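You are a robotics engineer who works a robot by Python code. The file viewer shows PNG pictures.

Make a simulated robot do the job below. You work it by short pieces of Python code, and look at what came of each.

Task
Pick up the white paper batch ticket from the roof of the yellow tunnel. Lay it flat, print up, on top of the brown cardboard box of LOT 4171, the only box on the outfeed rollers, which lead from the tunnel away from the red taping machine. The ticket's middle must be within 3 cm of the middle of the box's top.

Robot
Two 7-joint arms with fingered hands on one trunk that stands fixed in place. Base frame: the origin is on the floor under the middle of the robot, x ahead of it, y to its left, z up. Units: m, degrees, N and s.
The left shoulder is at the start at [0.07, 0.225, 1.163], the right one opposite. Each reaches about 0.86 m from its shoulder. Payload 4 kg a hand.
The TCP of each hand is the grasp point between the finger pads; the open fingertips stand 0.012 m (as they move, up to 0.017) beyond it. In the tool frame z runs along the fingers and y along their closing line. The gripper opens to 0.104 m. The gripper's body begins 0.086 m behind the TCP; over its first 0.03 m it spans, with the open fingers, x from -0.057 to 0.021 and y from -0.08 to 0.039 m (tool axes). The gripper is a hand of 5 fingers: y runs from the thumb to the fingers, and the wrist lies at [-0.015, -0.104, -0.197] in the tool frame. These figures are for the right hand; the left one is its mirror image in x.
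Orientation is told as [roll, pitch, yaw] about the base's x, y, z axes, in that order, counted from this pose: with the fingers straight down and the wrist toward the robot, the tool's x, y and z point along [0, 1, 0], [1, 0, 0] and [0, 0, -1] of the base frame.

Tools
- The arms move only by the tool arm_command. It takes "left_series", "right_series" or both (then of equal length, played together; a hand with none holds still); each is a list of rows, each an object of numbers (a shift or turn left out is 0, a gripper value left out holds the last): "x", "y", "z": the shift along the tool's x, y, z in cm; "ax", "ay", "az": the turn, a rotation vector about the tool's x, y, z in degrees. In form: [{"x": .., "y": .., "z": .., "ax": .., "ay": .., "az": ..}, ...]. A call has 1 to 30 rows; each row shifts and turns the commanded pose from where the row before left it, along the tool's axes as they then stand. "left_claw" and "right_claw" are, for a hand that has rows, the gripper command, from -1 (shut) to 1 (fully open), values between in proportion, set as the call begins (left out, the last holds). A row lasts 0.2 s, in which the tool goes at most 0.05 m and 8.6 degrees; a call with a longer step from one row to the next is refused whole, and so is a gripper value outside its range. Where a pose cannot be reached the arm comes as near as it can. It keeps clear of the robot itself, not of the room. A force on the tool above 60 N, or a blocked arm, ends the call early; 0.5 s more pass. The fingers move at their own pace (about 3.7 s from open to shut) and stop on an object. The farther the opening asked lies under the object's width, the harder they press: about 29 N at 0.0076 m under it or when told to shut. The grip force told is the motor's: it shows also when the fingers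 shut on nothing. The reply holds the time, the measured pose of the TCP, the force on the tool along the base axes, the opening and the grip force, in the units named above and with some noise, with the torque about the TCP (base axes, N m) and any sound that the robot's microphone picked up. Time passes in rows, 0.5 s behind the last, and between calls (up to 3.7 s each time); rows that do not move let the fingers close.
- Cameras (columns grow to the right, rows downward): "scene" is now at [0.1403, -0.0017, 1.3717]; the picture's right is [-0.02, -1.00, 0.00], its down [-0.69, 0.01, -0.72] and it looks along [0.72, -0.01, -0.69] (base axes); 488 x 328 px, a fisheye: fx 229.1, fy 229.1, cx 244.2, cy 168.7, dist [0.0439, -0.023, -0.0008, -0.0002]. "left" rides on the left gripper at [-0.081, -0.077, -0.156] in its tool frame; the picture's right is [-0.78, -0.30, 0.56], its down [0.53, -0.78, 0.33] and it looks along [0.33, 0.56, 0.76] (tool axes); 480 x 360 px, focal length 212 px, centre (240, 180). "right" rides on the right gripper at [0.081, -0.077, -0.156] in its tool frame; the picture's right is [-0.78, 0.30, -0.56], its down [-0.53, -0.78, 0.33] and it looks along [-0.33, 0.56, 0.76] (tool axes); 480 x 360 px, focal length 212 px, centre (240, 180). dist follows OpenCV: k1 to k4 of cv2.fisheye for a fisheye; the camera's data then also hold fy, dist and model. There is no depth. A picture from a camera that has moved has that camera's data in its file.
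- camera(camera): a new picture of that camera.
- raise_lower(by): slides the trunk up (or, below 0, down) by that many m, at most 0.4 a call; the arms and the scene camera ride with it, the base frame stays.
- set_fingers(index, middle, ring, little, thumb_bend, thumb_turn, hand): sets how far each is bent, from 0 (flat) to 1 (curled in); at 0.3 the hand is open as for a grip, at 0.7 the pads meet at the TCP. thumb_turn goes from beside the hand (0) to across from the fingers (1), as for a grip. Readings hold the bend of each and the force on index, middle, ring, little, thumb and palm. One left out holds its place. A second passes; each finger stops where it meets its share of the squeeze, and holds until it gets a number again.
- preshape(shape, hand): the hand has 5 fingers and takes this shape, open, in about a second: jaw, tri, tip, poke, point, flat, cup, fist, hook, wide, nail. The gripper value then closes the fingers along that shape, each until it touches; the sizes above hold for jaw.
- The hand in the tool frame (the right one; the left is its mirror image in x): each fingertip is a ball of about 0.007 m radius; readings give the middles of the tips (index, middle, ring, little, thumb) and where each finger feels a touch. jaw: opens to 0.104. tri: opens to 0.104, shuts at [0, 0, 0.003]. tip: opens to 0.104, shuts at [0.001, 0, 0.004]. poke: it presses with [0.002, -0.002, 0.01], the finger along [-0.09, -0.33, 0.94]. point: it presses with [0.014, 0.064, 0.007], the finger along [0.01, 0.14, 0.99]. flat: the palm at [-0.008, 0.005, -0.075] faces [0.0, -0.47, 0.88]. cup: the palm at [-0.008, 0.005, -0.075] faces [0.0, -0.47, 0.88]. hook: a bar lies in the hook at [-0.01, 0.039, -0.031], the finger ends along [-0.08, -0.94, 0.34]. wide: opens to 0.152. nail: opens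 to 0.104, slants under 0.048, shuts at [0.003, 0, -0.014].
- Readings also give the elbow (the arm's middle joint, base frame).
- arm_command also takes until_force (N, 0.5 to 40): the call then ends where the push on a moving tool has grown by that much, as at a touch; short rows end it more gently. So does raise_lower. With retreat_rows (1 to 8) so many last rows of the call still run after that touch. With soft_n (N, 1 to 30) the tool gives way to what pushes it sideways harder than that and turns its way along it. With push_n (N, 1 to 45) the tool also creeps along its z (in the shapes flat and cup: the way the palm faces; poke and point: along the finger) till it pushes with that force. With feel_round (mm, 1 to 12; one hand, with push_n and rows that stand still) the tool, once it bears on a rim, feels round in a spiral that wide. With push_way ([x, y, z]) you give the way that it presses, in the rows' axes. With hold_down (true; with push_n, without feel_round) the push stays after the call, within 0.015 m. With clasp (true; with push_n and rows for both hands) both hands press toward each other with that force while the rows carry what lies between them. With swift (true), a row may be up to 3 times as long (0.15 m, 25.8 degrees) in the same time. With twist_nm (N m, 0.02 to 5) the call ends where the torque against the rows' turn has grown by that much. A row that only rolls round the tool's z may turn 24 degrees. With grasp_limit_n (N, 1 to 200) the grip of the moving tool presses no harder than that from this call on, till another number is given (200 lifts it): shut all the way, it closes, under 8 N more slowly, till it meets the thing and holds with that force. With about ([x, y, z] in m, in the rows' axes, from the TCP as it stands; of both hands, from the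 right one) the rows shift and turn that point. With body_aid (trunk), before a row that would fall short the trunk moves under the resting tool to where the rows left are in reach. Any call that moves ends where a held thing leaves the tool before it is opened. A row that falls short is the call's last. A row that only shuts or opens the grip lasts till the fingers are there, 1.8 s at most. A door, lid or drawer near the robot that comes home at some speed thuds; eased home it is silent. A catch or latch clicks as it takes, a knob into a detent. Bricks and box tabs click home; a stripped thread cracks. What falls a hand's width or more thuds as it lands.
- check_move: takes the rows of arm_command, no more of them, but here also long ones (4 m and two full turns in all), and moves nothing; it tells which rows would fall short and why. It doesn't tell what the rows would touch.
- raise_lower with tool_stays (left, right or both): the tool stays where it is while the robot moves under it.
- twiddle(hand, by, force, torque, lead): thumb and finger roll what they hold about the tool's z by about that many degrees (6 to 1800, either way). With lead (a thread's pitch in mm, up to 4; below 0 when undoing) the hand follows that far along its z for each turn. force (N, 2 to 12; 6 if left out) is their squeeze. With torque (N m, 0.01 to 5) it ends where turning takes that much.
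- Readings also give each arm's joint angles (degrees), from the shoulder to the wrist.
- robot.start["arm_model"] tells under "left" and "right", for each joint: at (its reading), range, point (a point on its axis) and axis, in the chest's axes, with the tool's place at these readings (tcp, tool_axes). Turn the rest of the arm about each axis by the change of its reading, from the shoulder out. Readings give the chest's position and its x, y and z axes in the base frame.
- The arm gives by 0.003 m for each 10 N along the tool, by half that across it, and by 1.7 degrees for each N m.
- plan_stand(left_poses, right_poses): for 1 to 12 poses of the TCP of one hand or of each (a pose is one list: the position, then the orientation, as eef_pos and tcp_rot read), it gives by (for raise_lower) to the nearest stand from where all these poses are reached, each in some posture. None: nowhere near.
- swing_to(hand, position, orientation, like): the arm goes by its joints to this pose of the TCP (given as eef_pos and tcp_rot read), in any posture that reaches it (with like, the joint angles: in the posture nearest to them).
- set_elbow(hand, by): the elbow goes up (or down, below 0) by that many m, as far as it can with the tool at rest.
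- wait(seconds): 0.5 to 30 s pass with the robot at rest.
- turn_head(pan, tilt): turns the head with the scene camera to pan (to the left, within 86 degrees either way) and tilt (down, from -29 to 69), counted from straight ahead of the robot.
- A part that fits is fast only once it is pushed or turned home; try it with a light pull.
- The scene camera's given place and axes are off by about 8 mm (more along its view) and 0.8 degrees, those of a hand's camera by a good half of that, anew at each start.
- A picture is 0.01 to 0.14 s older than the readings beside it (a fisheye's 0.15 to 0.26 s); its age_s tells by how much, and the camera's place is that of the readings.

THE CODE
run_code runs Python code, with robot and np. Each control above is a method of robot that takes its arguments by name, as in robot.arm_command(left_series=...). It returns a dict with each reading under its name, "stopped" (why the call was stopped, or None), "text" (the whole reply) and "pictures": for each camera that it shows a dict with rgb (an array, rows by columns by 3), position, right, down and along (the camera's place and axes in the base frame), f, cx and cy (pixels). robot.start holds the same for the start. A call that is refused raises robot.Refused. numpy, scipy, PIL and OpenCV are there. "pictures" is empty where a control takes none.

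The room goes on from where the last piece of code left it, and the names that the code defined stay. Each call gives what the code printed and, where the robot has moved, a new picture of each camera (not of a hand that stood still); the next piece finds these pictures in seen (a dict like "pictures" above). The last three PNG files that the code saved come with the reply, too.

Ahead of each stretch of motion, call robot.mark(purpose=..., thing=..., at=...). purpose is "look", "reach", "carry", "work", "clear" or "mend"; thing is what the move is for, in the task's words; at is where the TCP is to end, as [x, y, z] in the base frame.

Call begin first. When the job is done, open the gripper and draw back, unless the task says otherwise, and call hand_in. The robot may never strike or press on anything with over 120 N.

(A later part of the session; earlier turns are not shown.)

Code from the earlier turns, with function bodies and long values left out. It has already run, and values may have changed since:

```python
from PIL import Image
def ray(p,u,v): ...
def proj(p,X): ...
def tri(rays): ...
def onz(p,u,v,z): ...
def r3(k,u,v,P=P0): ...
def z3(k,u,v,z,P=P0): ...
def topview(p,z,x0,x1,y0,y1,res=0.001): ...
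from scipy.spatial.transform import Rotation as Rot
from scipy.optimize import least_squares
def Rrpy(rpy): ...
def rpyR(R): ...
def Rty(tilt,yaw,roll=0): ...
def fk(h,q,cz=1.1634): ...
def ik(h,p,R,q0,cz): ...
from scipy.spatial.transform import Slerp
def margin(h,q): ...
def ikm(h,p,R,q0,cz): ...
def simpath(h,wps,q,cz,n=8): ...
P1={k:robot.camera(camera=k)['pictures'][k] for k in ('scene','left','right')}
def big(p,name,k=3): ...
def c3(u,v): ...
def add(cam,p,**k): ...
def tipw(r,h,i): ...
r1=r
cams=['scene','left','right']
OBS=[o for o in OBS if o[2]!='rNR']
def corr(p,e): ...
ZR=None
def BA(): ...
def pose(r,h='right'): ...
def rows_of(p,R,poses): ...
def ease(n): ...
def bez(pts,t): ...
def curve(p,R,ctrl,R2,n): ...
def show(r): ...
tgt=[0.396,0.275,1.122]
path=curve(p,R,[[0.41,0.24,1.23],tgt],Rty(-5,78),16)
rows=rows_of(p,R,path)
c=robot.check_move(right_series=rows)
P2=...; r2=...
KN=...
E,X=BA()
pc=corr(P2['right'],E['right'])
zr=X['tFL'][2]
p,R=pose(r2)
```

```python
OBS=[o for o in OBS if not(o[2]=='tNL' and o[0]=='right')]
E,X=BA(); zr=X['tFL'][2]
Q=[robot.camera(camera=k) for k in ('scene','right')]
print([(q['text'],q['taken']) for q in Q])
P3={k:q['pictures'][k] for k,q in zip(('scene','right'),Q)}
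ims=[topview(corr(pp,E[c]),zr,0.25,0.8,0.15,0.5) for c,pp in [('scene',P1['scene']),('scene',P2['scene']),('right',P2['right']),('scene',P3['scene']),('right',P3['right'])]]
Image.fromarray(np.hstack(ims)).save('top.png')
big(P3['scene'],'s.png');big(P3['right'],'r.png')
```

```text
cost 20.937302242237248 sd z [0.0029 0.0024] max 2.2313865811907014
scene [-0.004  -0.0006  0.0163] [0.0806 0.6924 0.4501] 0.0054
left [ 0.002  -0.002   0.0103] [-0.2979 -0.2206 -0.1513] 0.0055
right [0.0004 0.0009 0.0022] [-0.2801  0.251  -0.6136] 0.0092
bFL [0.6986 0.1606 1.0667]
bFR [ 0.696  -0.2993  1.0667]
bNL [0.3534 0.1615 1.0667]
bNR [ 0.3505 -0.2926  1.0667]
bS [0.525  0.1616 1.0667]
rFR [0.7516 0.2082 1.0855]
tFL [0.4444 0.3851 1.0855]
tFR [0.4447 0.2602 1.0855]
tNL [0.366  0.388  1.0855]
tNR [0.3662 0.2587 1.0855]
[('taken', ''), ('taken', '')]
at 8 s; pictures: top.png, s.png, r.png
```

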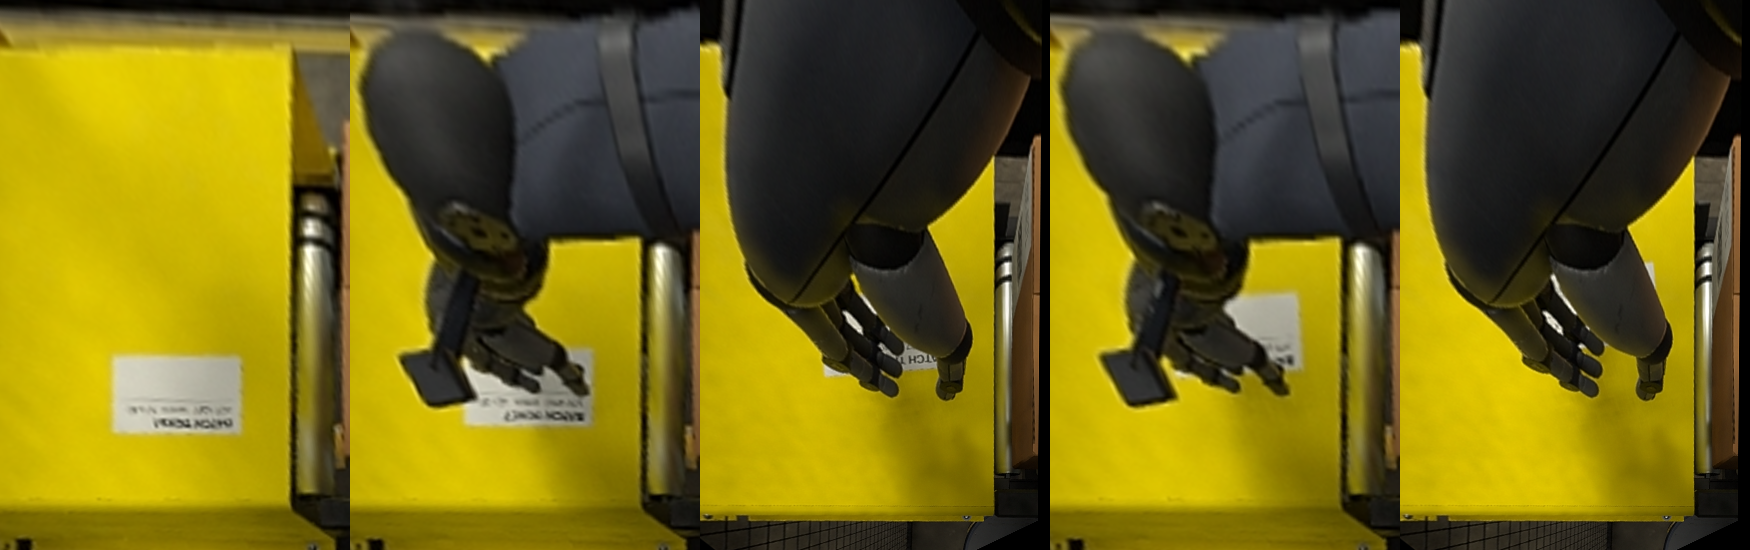

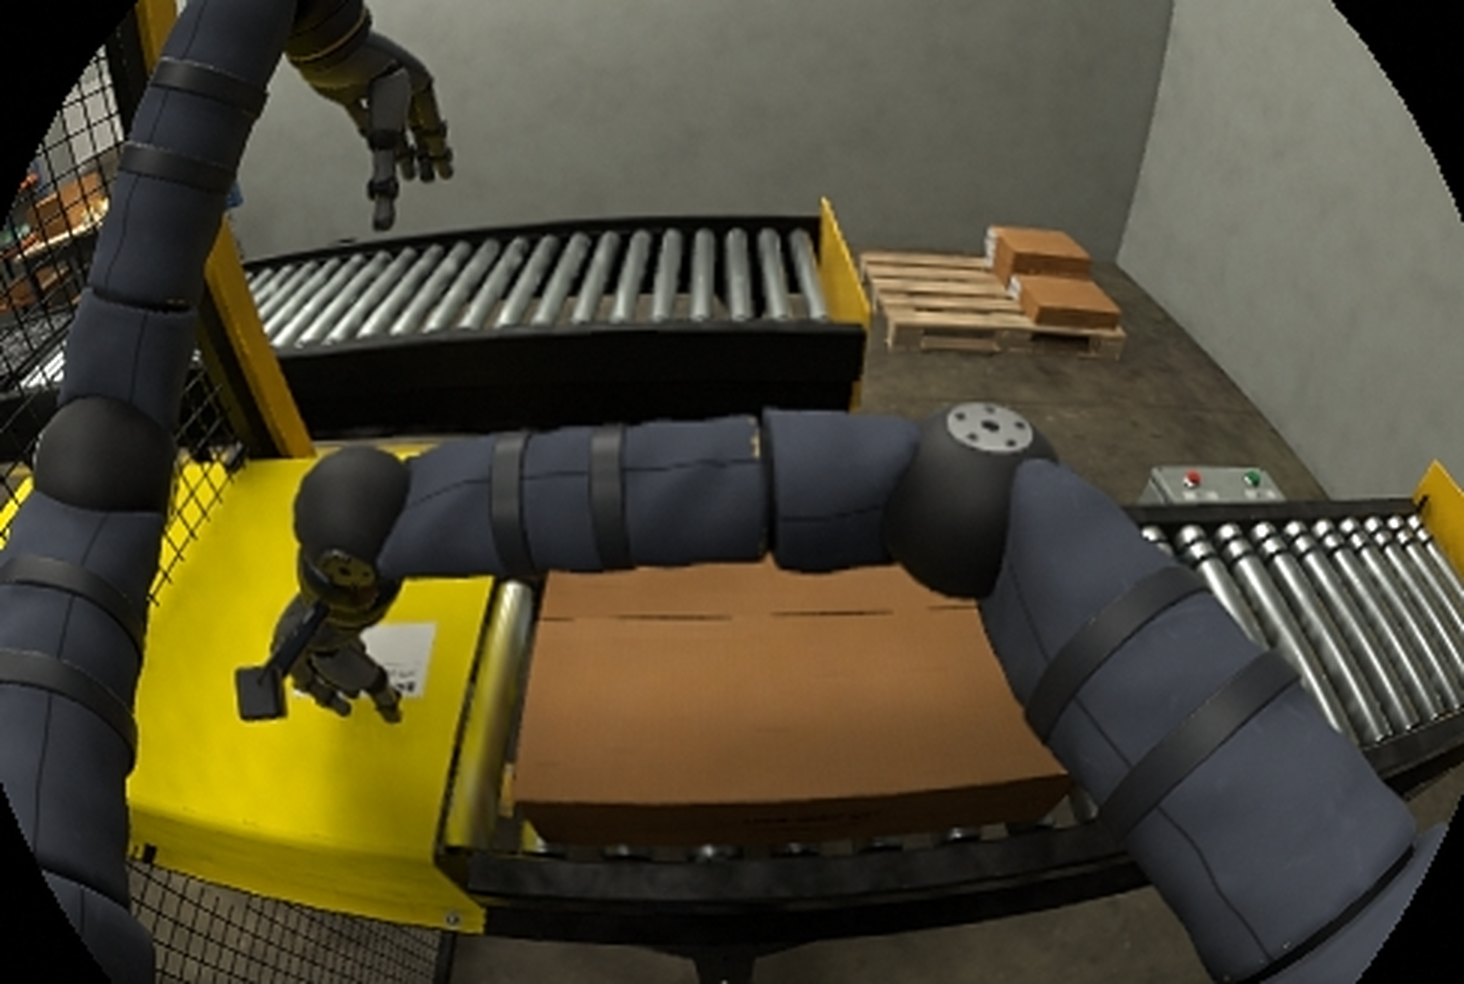

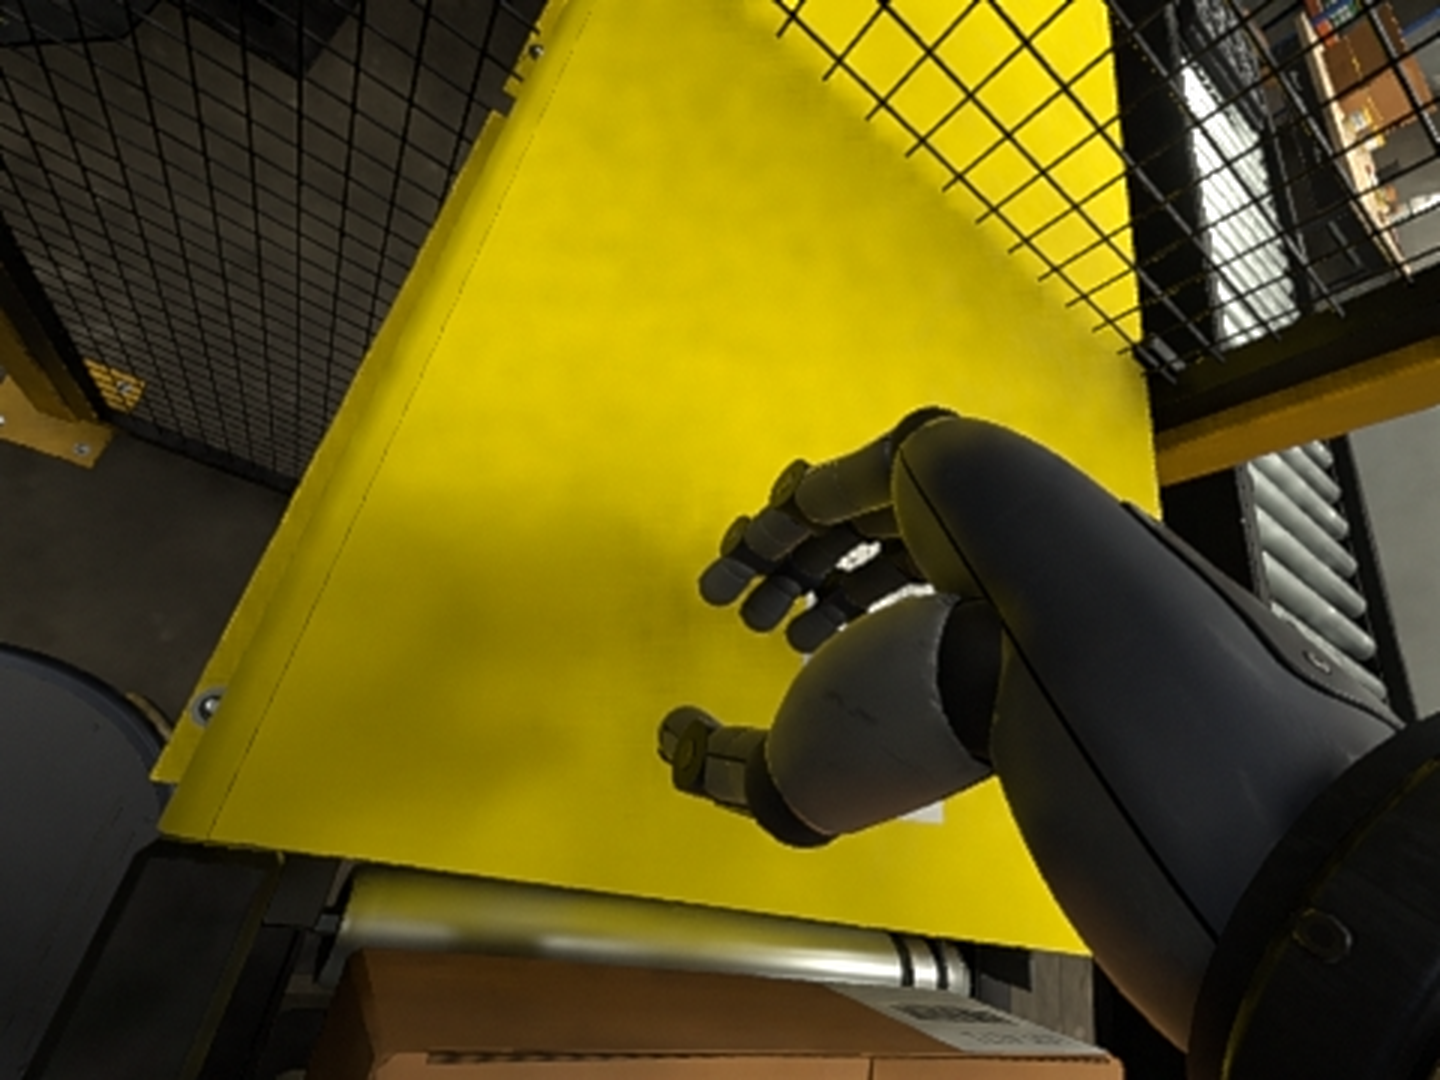

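```python
r=robot.wait(seconds=0.5); show(r); r3_=r
def snap():
    return {k:robot.camera(camera=k)['pictures'][k] for k in ('scene','right','left')}
P4=snap()
ims=[topview(corr(pp,E[c]),zr,0.33,0.63,0.18,0.43,0.0005) for c,pp in [('scene',P3['scene']),('scene',P4['scene']),('right',P4['right'])]]
Image.fromarray(np.hstack(ims)).save('top.png')
big(P4['left'],'l.png')
```

```text
stopped None
t: 8.1
right_eef_pos: [0.3955, 0.2736, 1.1225]
right_tcp_rot: [-0.2, 5.3, 77.7]
right_ft_force: [-0.1, 0.7, 1.4]
right_mean force: [-0.01, -0.29, -0.29]
right_ft_torque: [0.02, 0.0, 0.02]
right_width: 0.0336
right_grasp_force: 0.0
right_shape: jaw
right_bend: [0.58, 0.58, 0.58, 0.58, 0.57, 1.0]
right_finger forces: [0.1, 0.1, 0.1, 0.0, 0.1, 0.0]
right_fingertips: [[0.0063, 0.0232, 0.0041], [-0.0112, 0.0234, 0.0025], [-0.0268, 0.0244, -0.0005], [-0.0424, 0.0262, -0.0125], [-0.0001, -0.0232, 0.0031]]
right_joint angles: [86.1, -14.4, -91.5, 77.8, -102.9, 58.1, -162.6]
right_elbow: [0.382, -0.1211, 1.3338]
chest position: [0.0004, 0.0007, 1.3588]
at 8 s; pictures: scene, top.png, l.png
```

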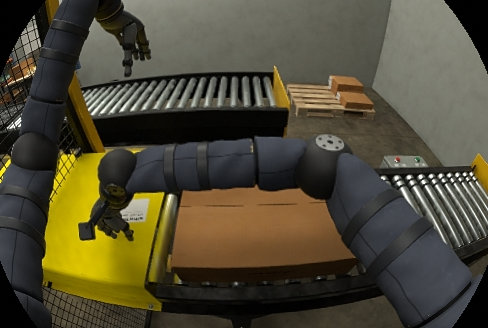

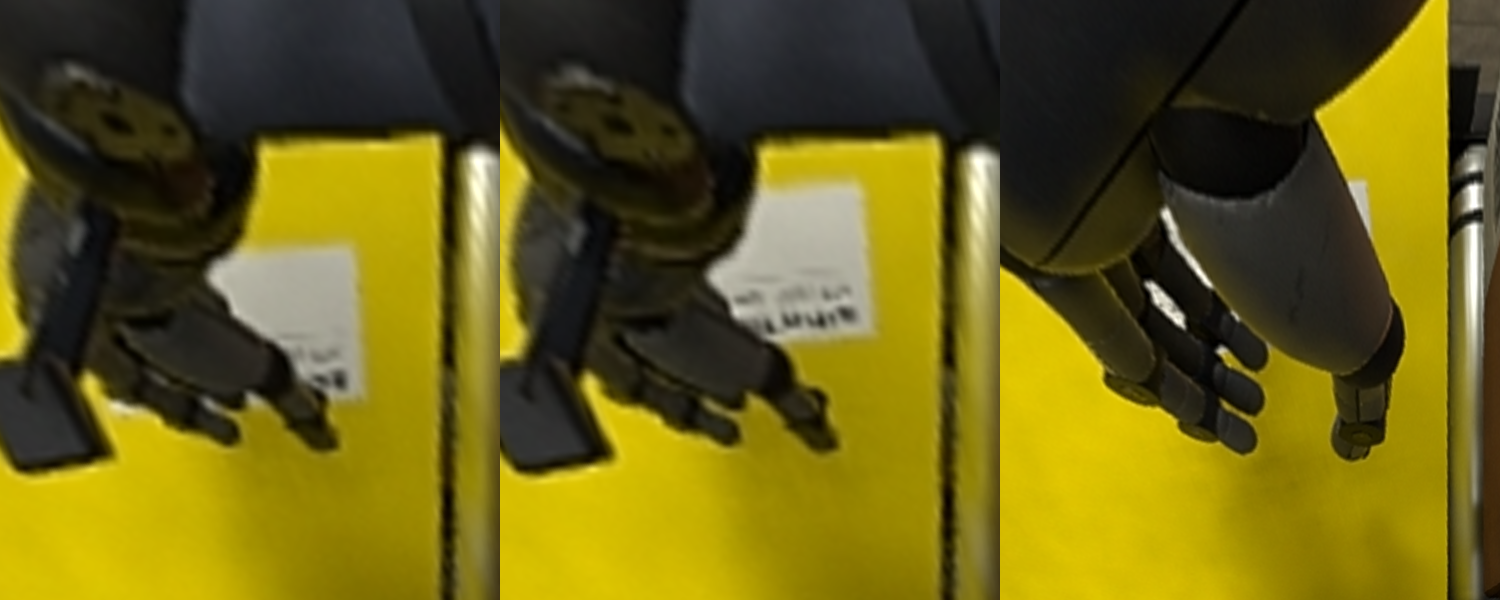

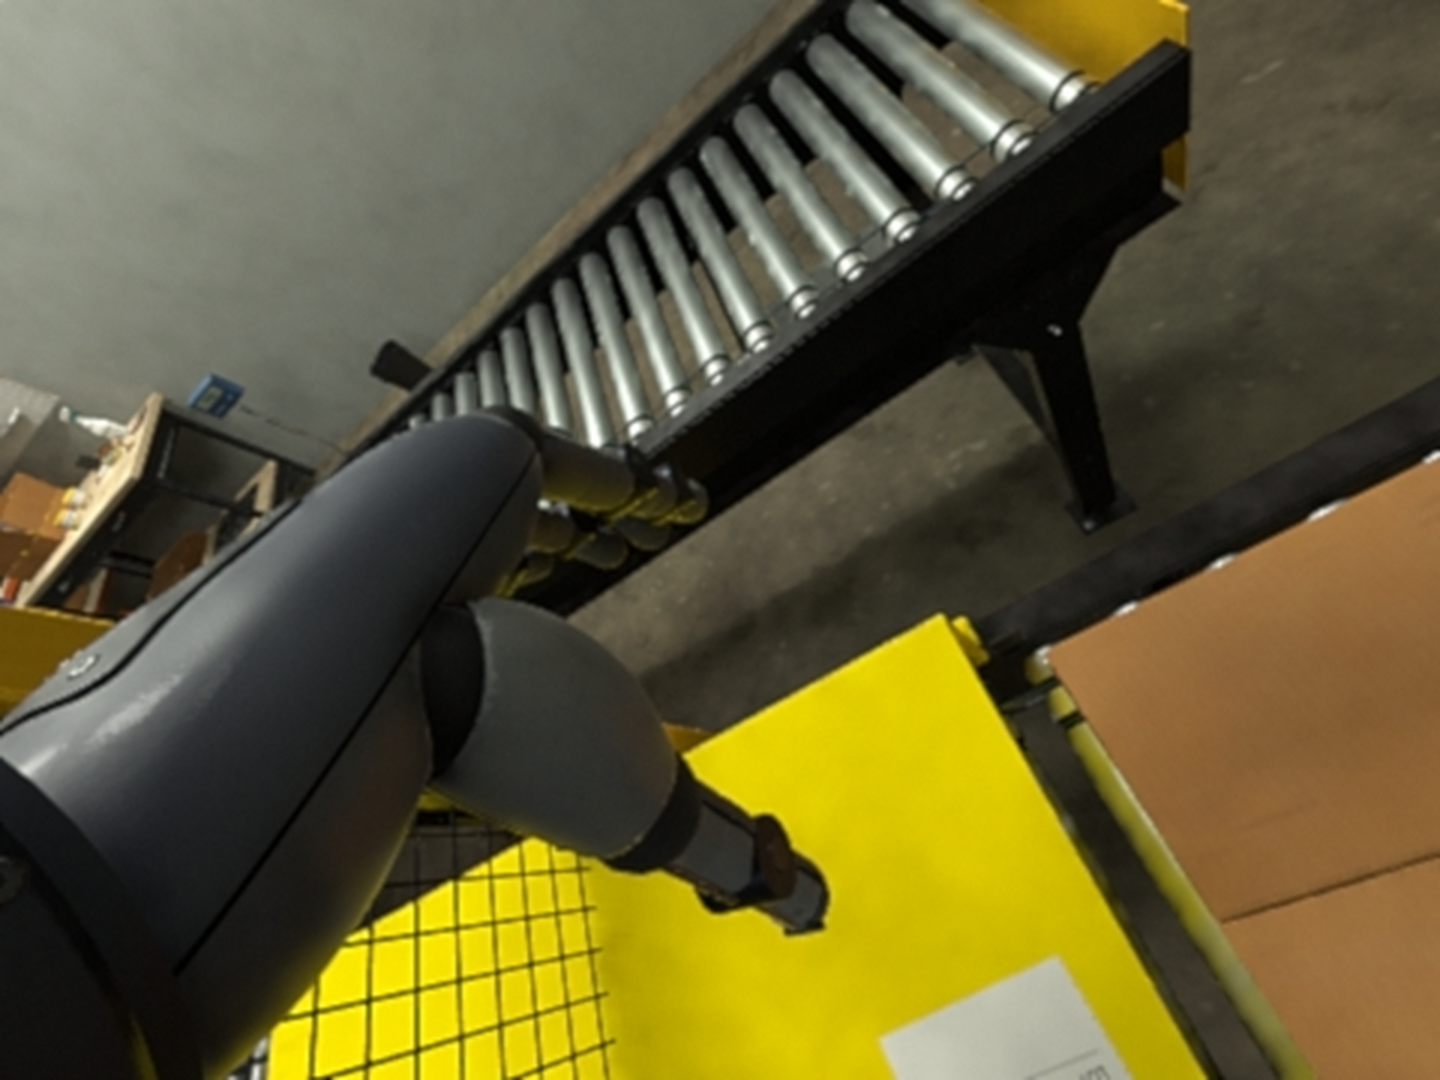

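```python
add('left',P4['left'],uFR=(1057,954),uFL=(879,1040))
add('right',P4['right'],uFR=(943,823))
Ps=corr(P4['scene'],E['scene'])
for n,(u,v) in dict(uFR=(360,181),uNR=(377,336)).items():
    OBS.append(('scene',P4['scene'],n,tuple(proj(Ps,np.array([0.63-v*.0005,0.43-u*.0005,zr])))))
E,X=BA(); zr=X['tFL'][2]
p,R=pose(r3_); pc=corr(P4['right'],E['right'])
for n,uv in dict(tip=(686,734),ip=(710,765),mcp=(795,795),ball=(870,715)).items():
    o,d=ray(pc,*c3(*uv)); o=R.T@(o-p); d=R.T@d; t=(0.0-o[0])/d[0]; print(n,o+d*t)
for uv in [(600,889),(900,929)]: print(uv,onz(pc,*c3(*uv),zr))
pl=corr(P4['left'],E['left']); print(onz(pl,*c3(1204,1079),zr))
for yaw in (74,78,82,86):
    Rn=Rty(-5,yaw,5)
    print(yaw,robot.check_move(right_series=rows_of(p,R,[([0.49,0.254,1.11],Rn),([0.49,0.254,1.09],Rn),([0.49,0.19,1.095],Rn),([0.495,0.195,1.088],Rty(27,88,3)),([0.495,0.2,1.088],Rty(42,90)),([0.495,0.17,1.2],Rty(42,90)),([0.52,-0.06,1.2],Rty(42,75)),([0.51,-0.11,1.08],Rty(42,75))]))['text'].split('\n')[0])
```

```text
cost 21.81250710027422 sd z [0.0024 0.0024] max 2.1969438166976993
scene [-0.0038 -0.0003  0.0162] [0.1077 0.7123 0.4132] 0.0048
left [ 0.002  -0.0022  0.0111] [-0.2865 -0.1977 -0.1326] 0.0063
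right [0.0004 0.0009 0.0024] [-0.2465  0.2484 -0.6042] 0.0097
bFL [0.6994 0.1608 1.066 ]
bFR [ 0.6976 -0.3006  1.066 ]
bNL [0.3535 0.1615 1.066 ]
bNR [ 0.3508 -0.2939  1.066 ]
bS [0.5256 0.1618 1.066 ]
rFR [0.7511 0.2079 1.0865]
tFL [0.4434 0.3838 1.0865]
tFR [0.4435 0.2592 1.0865]
tNL [0.3651 0.3867 1.0865]
tNR [0.3652 0.2576 1.0865]
uFL [0.5235 0.3768 1.0865]
uFR [0.5371 0.2477 1.0865]
uNR [0.461  0.2406 1.0865]
tip [ 0.     -0.0229  0.004 ]
ip [ 0.     -0.0327 -0.0134]
mcp [ 0.     -0.041  -0.0483]
ball [ 0.     -0.0262 -0.0648]
(600, 889) [0.3913 0.2073 1.0865]
(900, 929) [0.5155 0.2072 1.0865]
[0.4698 0.2093 1.0865]
74 right hand would fall short: row 1, 2, 3, 4, 5, 6, 7, 8 (row 1: joint 7 at its end (1 is at the shoulder); short by 0.044 m and 3.0 degrees; another posture of the arm reaches the last pose; with body_aid the robot looks for a place from which the rows are in reach)
78 right hand would fall short: row 1, 2, 3, 4, 5, 6, 7, 8 (row 1: joint 7 at its end (1 is at the shoulder); short by 0.058 m and 3.0 degrees; another posture of the arm reaches the last pose; with body_aid the robot looks for a place from which the rows are in reach)
82 right hand would fall short: row 1, 2, 3, 4, 5, 6, 7, 8 (row 1: joint 7 at its end (1 is at the shoulder); short by 0.065 m and 4.0 degrees; another posture of the arm reaches the last pose; with body_aid the robot looks for a place from which the rows are in reach)
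86 right hand would fall short: row 1, 2, 3, 4, 5, 6, 7, 8 (row 1: joint 7 at its end (1 is at the shoulder); short by 0.069 m and 7.0 degrees; another posture of the arm reaches the last pose; with body_aid the robot looks for a place from which the rows are in reach)
at 8 s; pictures: scene
```

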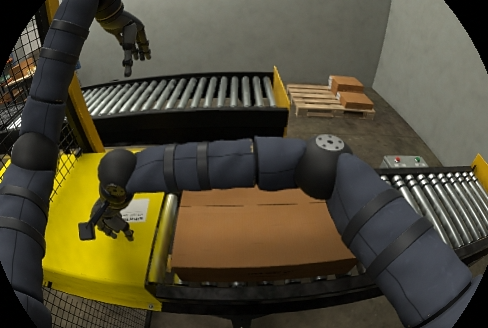

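```python
for yaw in (56,60,64,68):
  for xp in (0.34,0.41,0.49):
    Rn=Rty(-5,yaw,5)
    print(yaw,xp,robot.check_move(right_series=rows_of(p,R,[([0.485,0.256,1.11],Rn),([0.485,0.256,1.09],Rn),([xp,0.19,1.095],Rn),([xp+.01,0.195,1.088],Rty(27,78,3)),([xp+.01,0.2,1.088],Rty(42,85)),([xp+.03,0.17,1.2],Rty(42,85)),([0.52,-0.06,1.2],Rty(42,75)),([0.51,-0.11,1.08],Rty(42,75))]))['text'].split('\n')[0][:150])
q=np.array(r3_['right_joint angles'])
for xp,yp in ((0.41,85),(0.49,75)):
    Rn=Rty(-5,62,5)
    simpath('right',[([0.485,0.256,1.10],Rn),([xp,0.19,1.095],Rn),([xp+.01,0.195,1.088],Rty(27,yp-5,3)),([xp+.01,0.2,1.088],Rty(42,yp)),([xp+.03,0.17,1.2],Rty(42,yp)),([0.52,-0.06,1.2],Rty(42,70)),([0.51,-0.11,1.08],Rty(42,70))],q,1.36)
```

```text
56 0.34 every row is in reach
56 0.41 every row is in reach
56 0.49 every row is in reach
60 0.34 every row is in reach
60 0.41 every row is in reach
60 0.49 every row is in reach
64 0.34 every row is in reach
64 0.41 every row is in reach
64 0.49 right hand would fall short: row 4, 5, 6, 7, 8 (row 4: joint 7 at its end (1 is at the shoulder); short by 0.005 m and 13.0 degrees; another posture o
68 0.34 every row is in reach
68 0.41 every row is in reach
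68 0.49 right hand would fall short: row 4, 5, 6, 7, 8 (row 4: joint 7 at its end (1 is at the shoulder); short by 0.008 m and 21.0 degrees; another posture o
[0.485 0.256 1.1  ] [ 5.  5. 62.] [  85.  -13.  -94.   64.  -99.   53. -161.] 0.0 m 10 [[0.39, -0.13, 1.33], [0.47, 0.16, 1.3]]
[0.41  0.19  1.095] [ 5.  5. 62.] [  87.    1.  -97.   94. -110.   54. -140.] 0.0 m 24 [[0.4, -0.21, 1.34], [0.4, 0.1, 1.3]]
[0.42  0.195 1.088] [  3. -27.  80.] [  76.   15. -100.  100. -124.   16. -157.] 0.0 m 15 [[0.38, -0.29, 1.28], [0.41, 0.01, 1.22]]
[0.42  0.2   1.088] [  0. -42.  85.] [  69.   18. -100.   97. -135.   -2. -158.] 0.0 m 14 [[0.37, -0.31, 1.24], [0.42, -0.01, 1.16]]
[0.44 0.17 1.2 ] [  0. -42.  85.] [  90.   23. -104.  106. -127.   -3. -148.] 0.0 m 24 [[0.38, -0.34, 1.35], [0.44, -0.04, 1.28]]
[ 0.52 -0.06  1.2 ] [  0. -42.  70.] [ 107.   52. -128.  109. -136.  -22. -137.] 0.0 m 19 [[0.28, -0.47, 1.41], [0.46, -0.26, 1.28]]
[ 0.51 -0.11  1.08] [  0. -42.  70.] [  90.   54. -129.  100. -138.  -33. -148.] 0.0 m 18 [[0.28, -0.48, 1.35], [0.45, -0.31, 1.16]]
[0.485 0.256 1.1  ] [ 5.  5. 62.] [  85.  -13.  -94.   64.  -99.   53. -161.] 0.0 m 10 [[0.39, -0.13, 1.33], [0.47, 0.16, 1.3]]
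[0.49  0.19  1.095] [ 5.  5. 62.] [  87.   -1.  -97.   78.  -98.   51. -159.] 0.0 m 13 [[0.4, -0.2, 1.34], [0.48, 0.1, 1.3]]
[0.5   0.195 1.088] [  3. -27.  70.] [  74.   13.  -95.   90. -123.   18. -158.] 0.0 m 14 [[0.38, -0.28, 1.27], [0.46, 0.02, 1.22]]
[0.5   0.2   1.088] [  0. -42.  75.] [  66.   16.  -94.   88. -135.    1. -158.] 0.0 m 14 [[0.37, -0.29, 1.23], [0.46, -0.01, 1.16]]
[0.52 0.17 1.2 ] [  0. -42.  75.] [  86.   21. -100.   96. -125.    1. -149.] 0.0 m 23 [[0.38, -0.33, 1.34], [0.48, -0.04, 1.28]]
[ 0.52 -0.06  1.2 ] [  0. -42.  70.] [ 107.   52. -128.  109. -136.  -22. -137.] 0.0 m 19 [[0.28, -0.47, 1.41], [0.46, -0.26, 1.28]]
[ 0.51 -0.11  1.08] [  0. -42.  70.] [  91.   54. -129.  100. -138.  -33. -148.] 0.0 m 18 [[0.28, -0.48, 1.35], [0.45, -0.31, 1.16]]
at 8 s; pictures: scene
```

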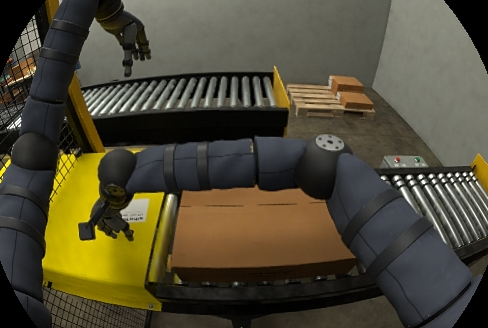

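```python
def fmid(r): return (np.array(r['right_fingertips'][0])+np.array(r['right_fingertips'][1]))/2
Rn=Rty(-5,65,5)
tgt=np.array([0.496,0.2755,1.100])-Rn@fmid(r3_)
p,R=pose(r3_)
rows=rows_of(p,R,curve(p,R,[[tgt[0]-.01,tgt[1],1.122],tgt],Rn,6))
c=robot.check_move(right_series=rows); print(c['text'])
if c['text'].startswith('every'):
    robot.mark(purpose="reach",thing="white paper batch ticket",at=[float(tgt[0]),float(tgt[1]),float(tgt[2]-0.006)])
    r=robot.arm_command(right_series=rows); show(r); r5=r
    P5=snap()
    ims=[topview(corr(P5[c],E[c]),zr,0.33,0.63,0.15,0.40,0.0005) for c in ('scene','right','left')]
    Image.fromarray(np.hstack(ims)).save('top.png')
    print([tipw(r,'right',i) for i in range(5)])
```

```text
every row is in reach
right fingertips at the last pose, as now bent (base frame): [[0.489, 0.28, 1.099], [0.505, 0.273, 1.099], [0.52, 0.267, 1.1], [0.536, 0.263, 1.111], [0.475, 0.235, 1.104]]
stopped None
t: 9.7
right_eef_pos: [0.4863, 0.2562, 1.1059]
right_tcp_rot: [4.9, 4.9, 65.2]
right_ft_force: [0.2, 0.4, -0.7]
right_ft_torque: [0.0, 0.01, -0.04]
right_width: 0.0336
right_grasp_force: 0.1
right_shape: jaw
right_bend: [0.58, 0.58, 0.58, 0.58, 0.57, 1.0]
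right_finger forces: [0.0, 0.1, 0.1, 0.0, 0.0, 0.0]
right_fingertips: [[0.0063, 0.0232, 0.0041], [-0.0112, 0.0234, 0.0025], [-0.0268, 0.0244, -0.0005], [-0.0424, 0.0262, -0.0125], [-0.0001, -0.0232, 0.0031]]
right_joint angles: [83.1, -12.8, -90.0, 63.3, -99.1, 56.0, -166.4]
right_elbow: [0.3861, -0.1301, 1.3206]
right joints allow a turn about the tool's z of: [40.0, 0.0]
chest position: [0.0003, 0.0008, 1.3588]
[array([0.4899, 0.2797, 1.1004]), array([0.5059, 0.2725, 1.1005]), array([0.5207, 0.2669, 1.102 ]), array([0.5369, 0.2624, 1.1125]), array([0.4763, 0.235 , 1.1048])]
at 10 s; pictures: scene, right, top.png
```

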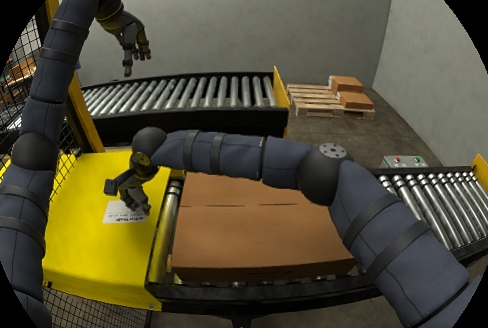

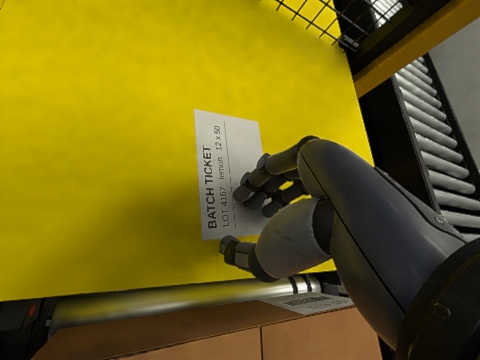

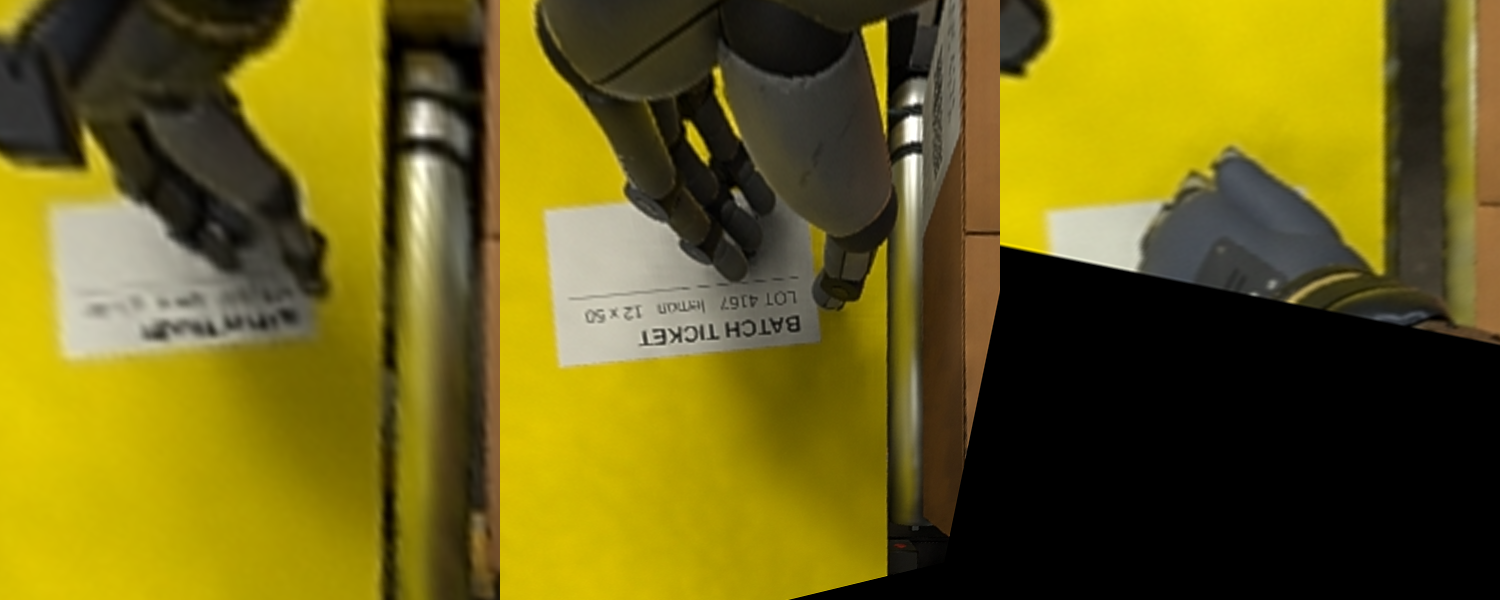

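```python
p,R=pose(r5)
down=[float(a) for a in R.T@np.array([0,0,-1.])]
r=robot.arm_command(right_series=[{'x':0}]*4,push_n=3,push_way=down); show(r); r6=r
print([tipw(r,'right',i) for i in range(5)])
P6=snap(); big(P6['right'],'r.png')
```

```text
stopped None
t: 11.0
right_eef_pos: [0.4851, 0.2583, 1.1042]
right_tcp_rot: [4.8, 4.6, 65.3]
right_ft_force: [-0.1, 0.4, 1.1]
right_mean force: [0.36, 0.4, 2.59]
right_ft_torque: [0.02, -0.07, 0.0]
right_width: 0.033
right_grasp_force: 0.0
right_shape: jaw
right_bend: [0.58, 0.58, 0.58, 0.58, 0.57, 1.0]
right_finger forces: [0.1, 2.9, 0.0, 0.1, 0.0, 0.1]
right_fingertips: [[0.0063, 0.0232, 0.0041], [-0.0109, 0.0217, 0.0039], [-0.0268, 0.0244, -0.0005], [-0.0424, 0.0262, -0.0125], [-0.0001, -0.0232, 0.0031]]
right_touch: [-, [-0.0139, 0.0194, 0.0113], -, -, -]
right_joint angles: [83.0, -12.8, -90.1, 63.3, -99.2, 55.7, -166.4]
right_elbow: [0.3852, -0.1331, 1.3185]
right joints allow a turn about the tool's z of: [40.0, 0.0]
chest position: [0.0, 0.0005, 1.3588]
[array([0.4886, 0.2818, 1.0988]), array([0.5035, 0.2732, 1.0977]), array([0.5195, 0.2691, 1.1005]), array([0.5356, 0.2646, 1.111 ]), array([0.4752, 0.2371, 1.103 ])]
at 11 s; pictures: scene, r.png
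```

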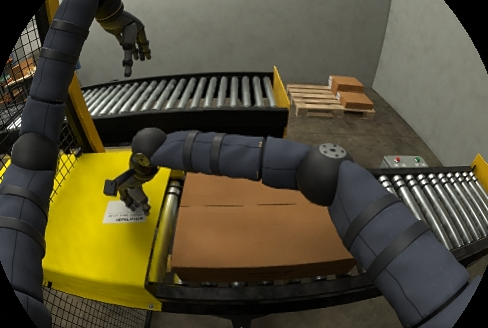

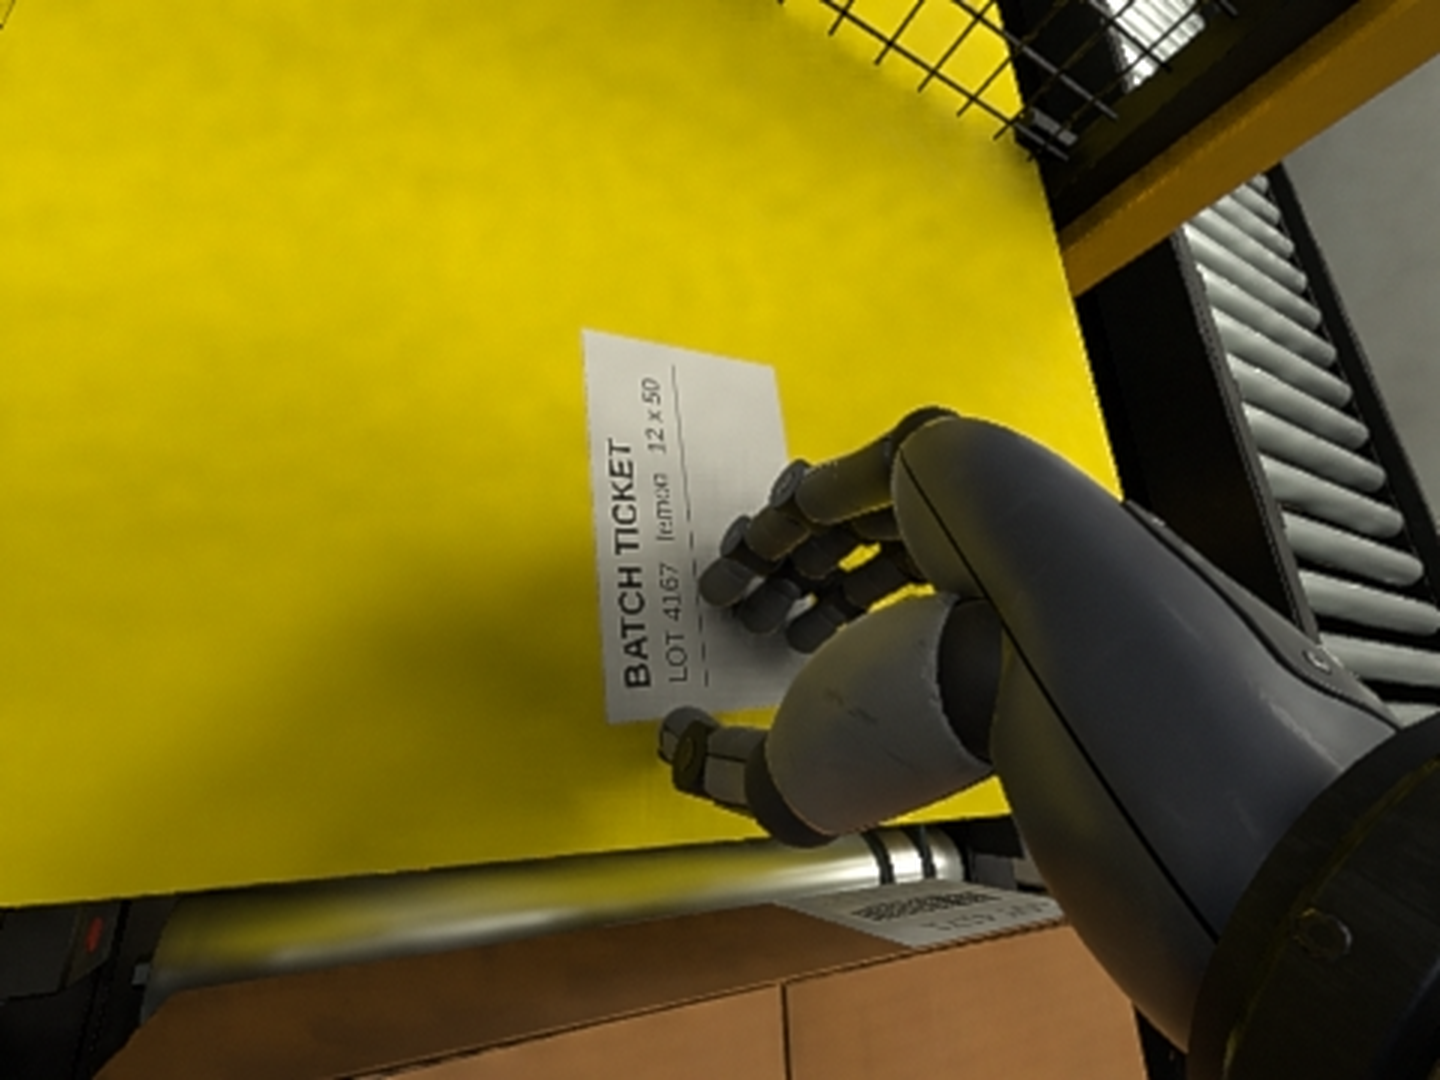

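```python
p,R=pose(r6); tp=p+R@np.array([-0.0139,0.0194,0.0113]); print('touch',tp)
ZR=tp[2]-0.0005
add('right',P6['right'],uNR=(609,724),uNL=(582,327),uFL=(774,366),bS=(782,985))
E,X=BA(); zr=X['tFL'][2]; zb=X['bS'][2]
pc=corr(P6['right'],E['right'])
ed=[onz(pc,*c3(*uv),zr) for uv in [(100,899),(400,872),(700,844)]]; print(ed)
ye=float(np.mean([e[1] for e in ed]))
Rn=Rty(-5,65,2)
f0=p+R@fmid(r6); print('f0',f0)
f1=np.array([0.405,ye+0.009,f0[2]])
sl=Slerp([0,1],Rot.from_matrix([R,Rn]))
path=[]
for i,t in enumerate(ease(14)):
    Ri=sl(min(1,(i+1)/2)).as_matrix(); path.append((f0+(f1-f0)*t-Ri@fmid(r6),Ri))
rows=rows_of(p,R,path)
c=robot.check_move(right_series=rows); print(c['text'])
if c['text'].startswith('every') and abs(ye-0.207)<0.003:
    robot.mark(purpose="work",thing="white paper batch ticket",at=[float(a) for a in path[-1][0]])
    r=robot.arm_command(right_series=rows,push_n=3,push_way=[float(a) for a in Rn.T@np.array([0,0,-1.])]); show(r); r7=r
    print([tipw(r,'right',i) for i in range(5)])
    P7=snap(); big(P7['right'],'r.png')
    Image.fromarray(np.hstack([topview(corr(P7[c],E[c]),zr,0.30,0.60,0.13,0.40,0.0005) for c in ('scene','right')])).save('top.png')
```

```text
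touch [0.5045 0.2696 1.0903]
cost 25.15988574672128 sd z [0.0009 0.0013] max 2.2416338702345504
scene [-0.0046 -0.001   0.0146] [0.077  0.8302 0.4842] 0.0035
left [ 0.0022 -0.002   0.009 ] [-0.2787 -0.1759 -0.0591] 0.0061
right [-0.0001  0.0003  0.0022] [-0.3974  0.3591 -0.6164] 0.0063
bFL [0.6974 0.1598 1.0683]
bFR [ 0.695  -0.3011  1.0683]
bNL [0.3525 0.1618 1.0683]
bNR [ 0.3486 -0.2936  1.0683]
bS [0.5242 0.161  1.0683]
rFR [0.7487 0.2066 1.0894]
tFL [0.4421 0.3829 1.0894]
tFR [0.4418 0.2583 1.0894]
tNL [0.3639 0.386  1.0894]
tNR [0.3638 0.2569 1.0894]
uFL [0.5226 0.3761 1.0894]
uFR [0.5352 0.2469 1.0894]
uNL [0.4452 0.3689 1.0894]
uNR [0.4583 0.239  1.0894]
[array([0.3564, 0.2065, 1.0894]), array([0.4088, 0.2061, 1.0894]), array([0.4862, 0.2059, 1.0894])]
f0 [0.4961 0.2775 1.0982]
every row is in reach
right fingertips at the last pose, as now bent (base frame): [[0.398, 0.218, 1.098], [0.413, 0.21, 1.098], [0.428, 0.205, 1.101], [0.444, 0.201, 1.112], [0.383, 0.173, 1.103]]
stopped None
t: 14.2
right_eef_pos: [0.3932, 0.1946, 1.1043]
right_tcp_rot: [2.3, 4.9, 65.0]
right_ft_force: [-0.2, 0.8, 3.5]
right_ft_torque: [0.06, -0.07, 0.01]
right_width: 0.0326
right_grasp_force: 0.1
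right_shape: jaw
right_bend: [0.58, 0.58, 0.58, 0.58, 0.57, 1.0]
right_finger forces: [0.4, 3.0, 0.0, 0.0, 0.0, 0.1]
right_fingertips: [[0.0063, 0.0232, 0.0041], [-0.0096, 0.0219, 0.004], [-0.0268, 0.0244, -0.0005], [-0.0424, 0.0262, -0.0125], [-0.0001, -0.0232, 0.0031]]
right_touch: [[0.0094, 0.0234, 0.0117], [-0.0155, 0.0196, 0.0122], -, -, -]
right_joint angles: [86.2, -0.5, -94.9, 96.8, -112.1, 58.2, -140.8]
right_elbow: [0.3987, -0.2029, 1.335]
right joints allow a turn about the tool's z of: [70.0, -20.0]
chest position: [0.0001, 0.0004, 1.3588]
[array([0.397 , 0.218 , 1.0985]), array([0.4108, 0.2101, 1.0981]), array([0.4277, 0.2053, 1.1016]), array([0.4435, 0.201 , 1.1128]), array([0.3833, 0.1734, 1.1032])]
at 14 s; pictures: scene, right, r.png, top.png
```

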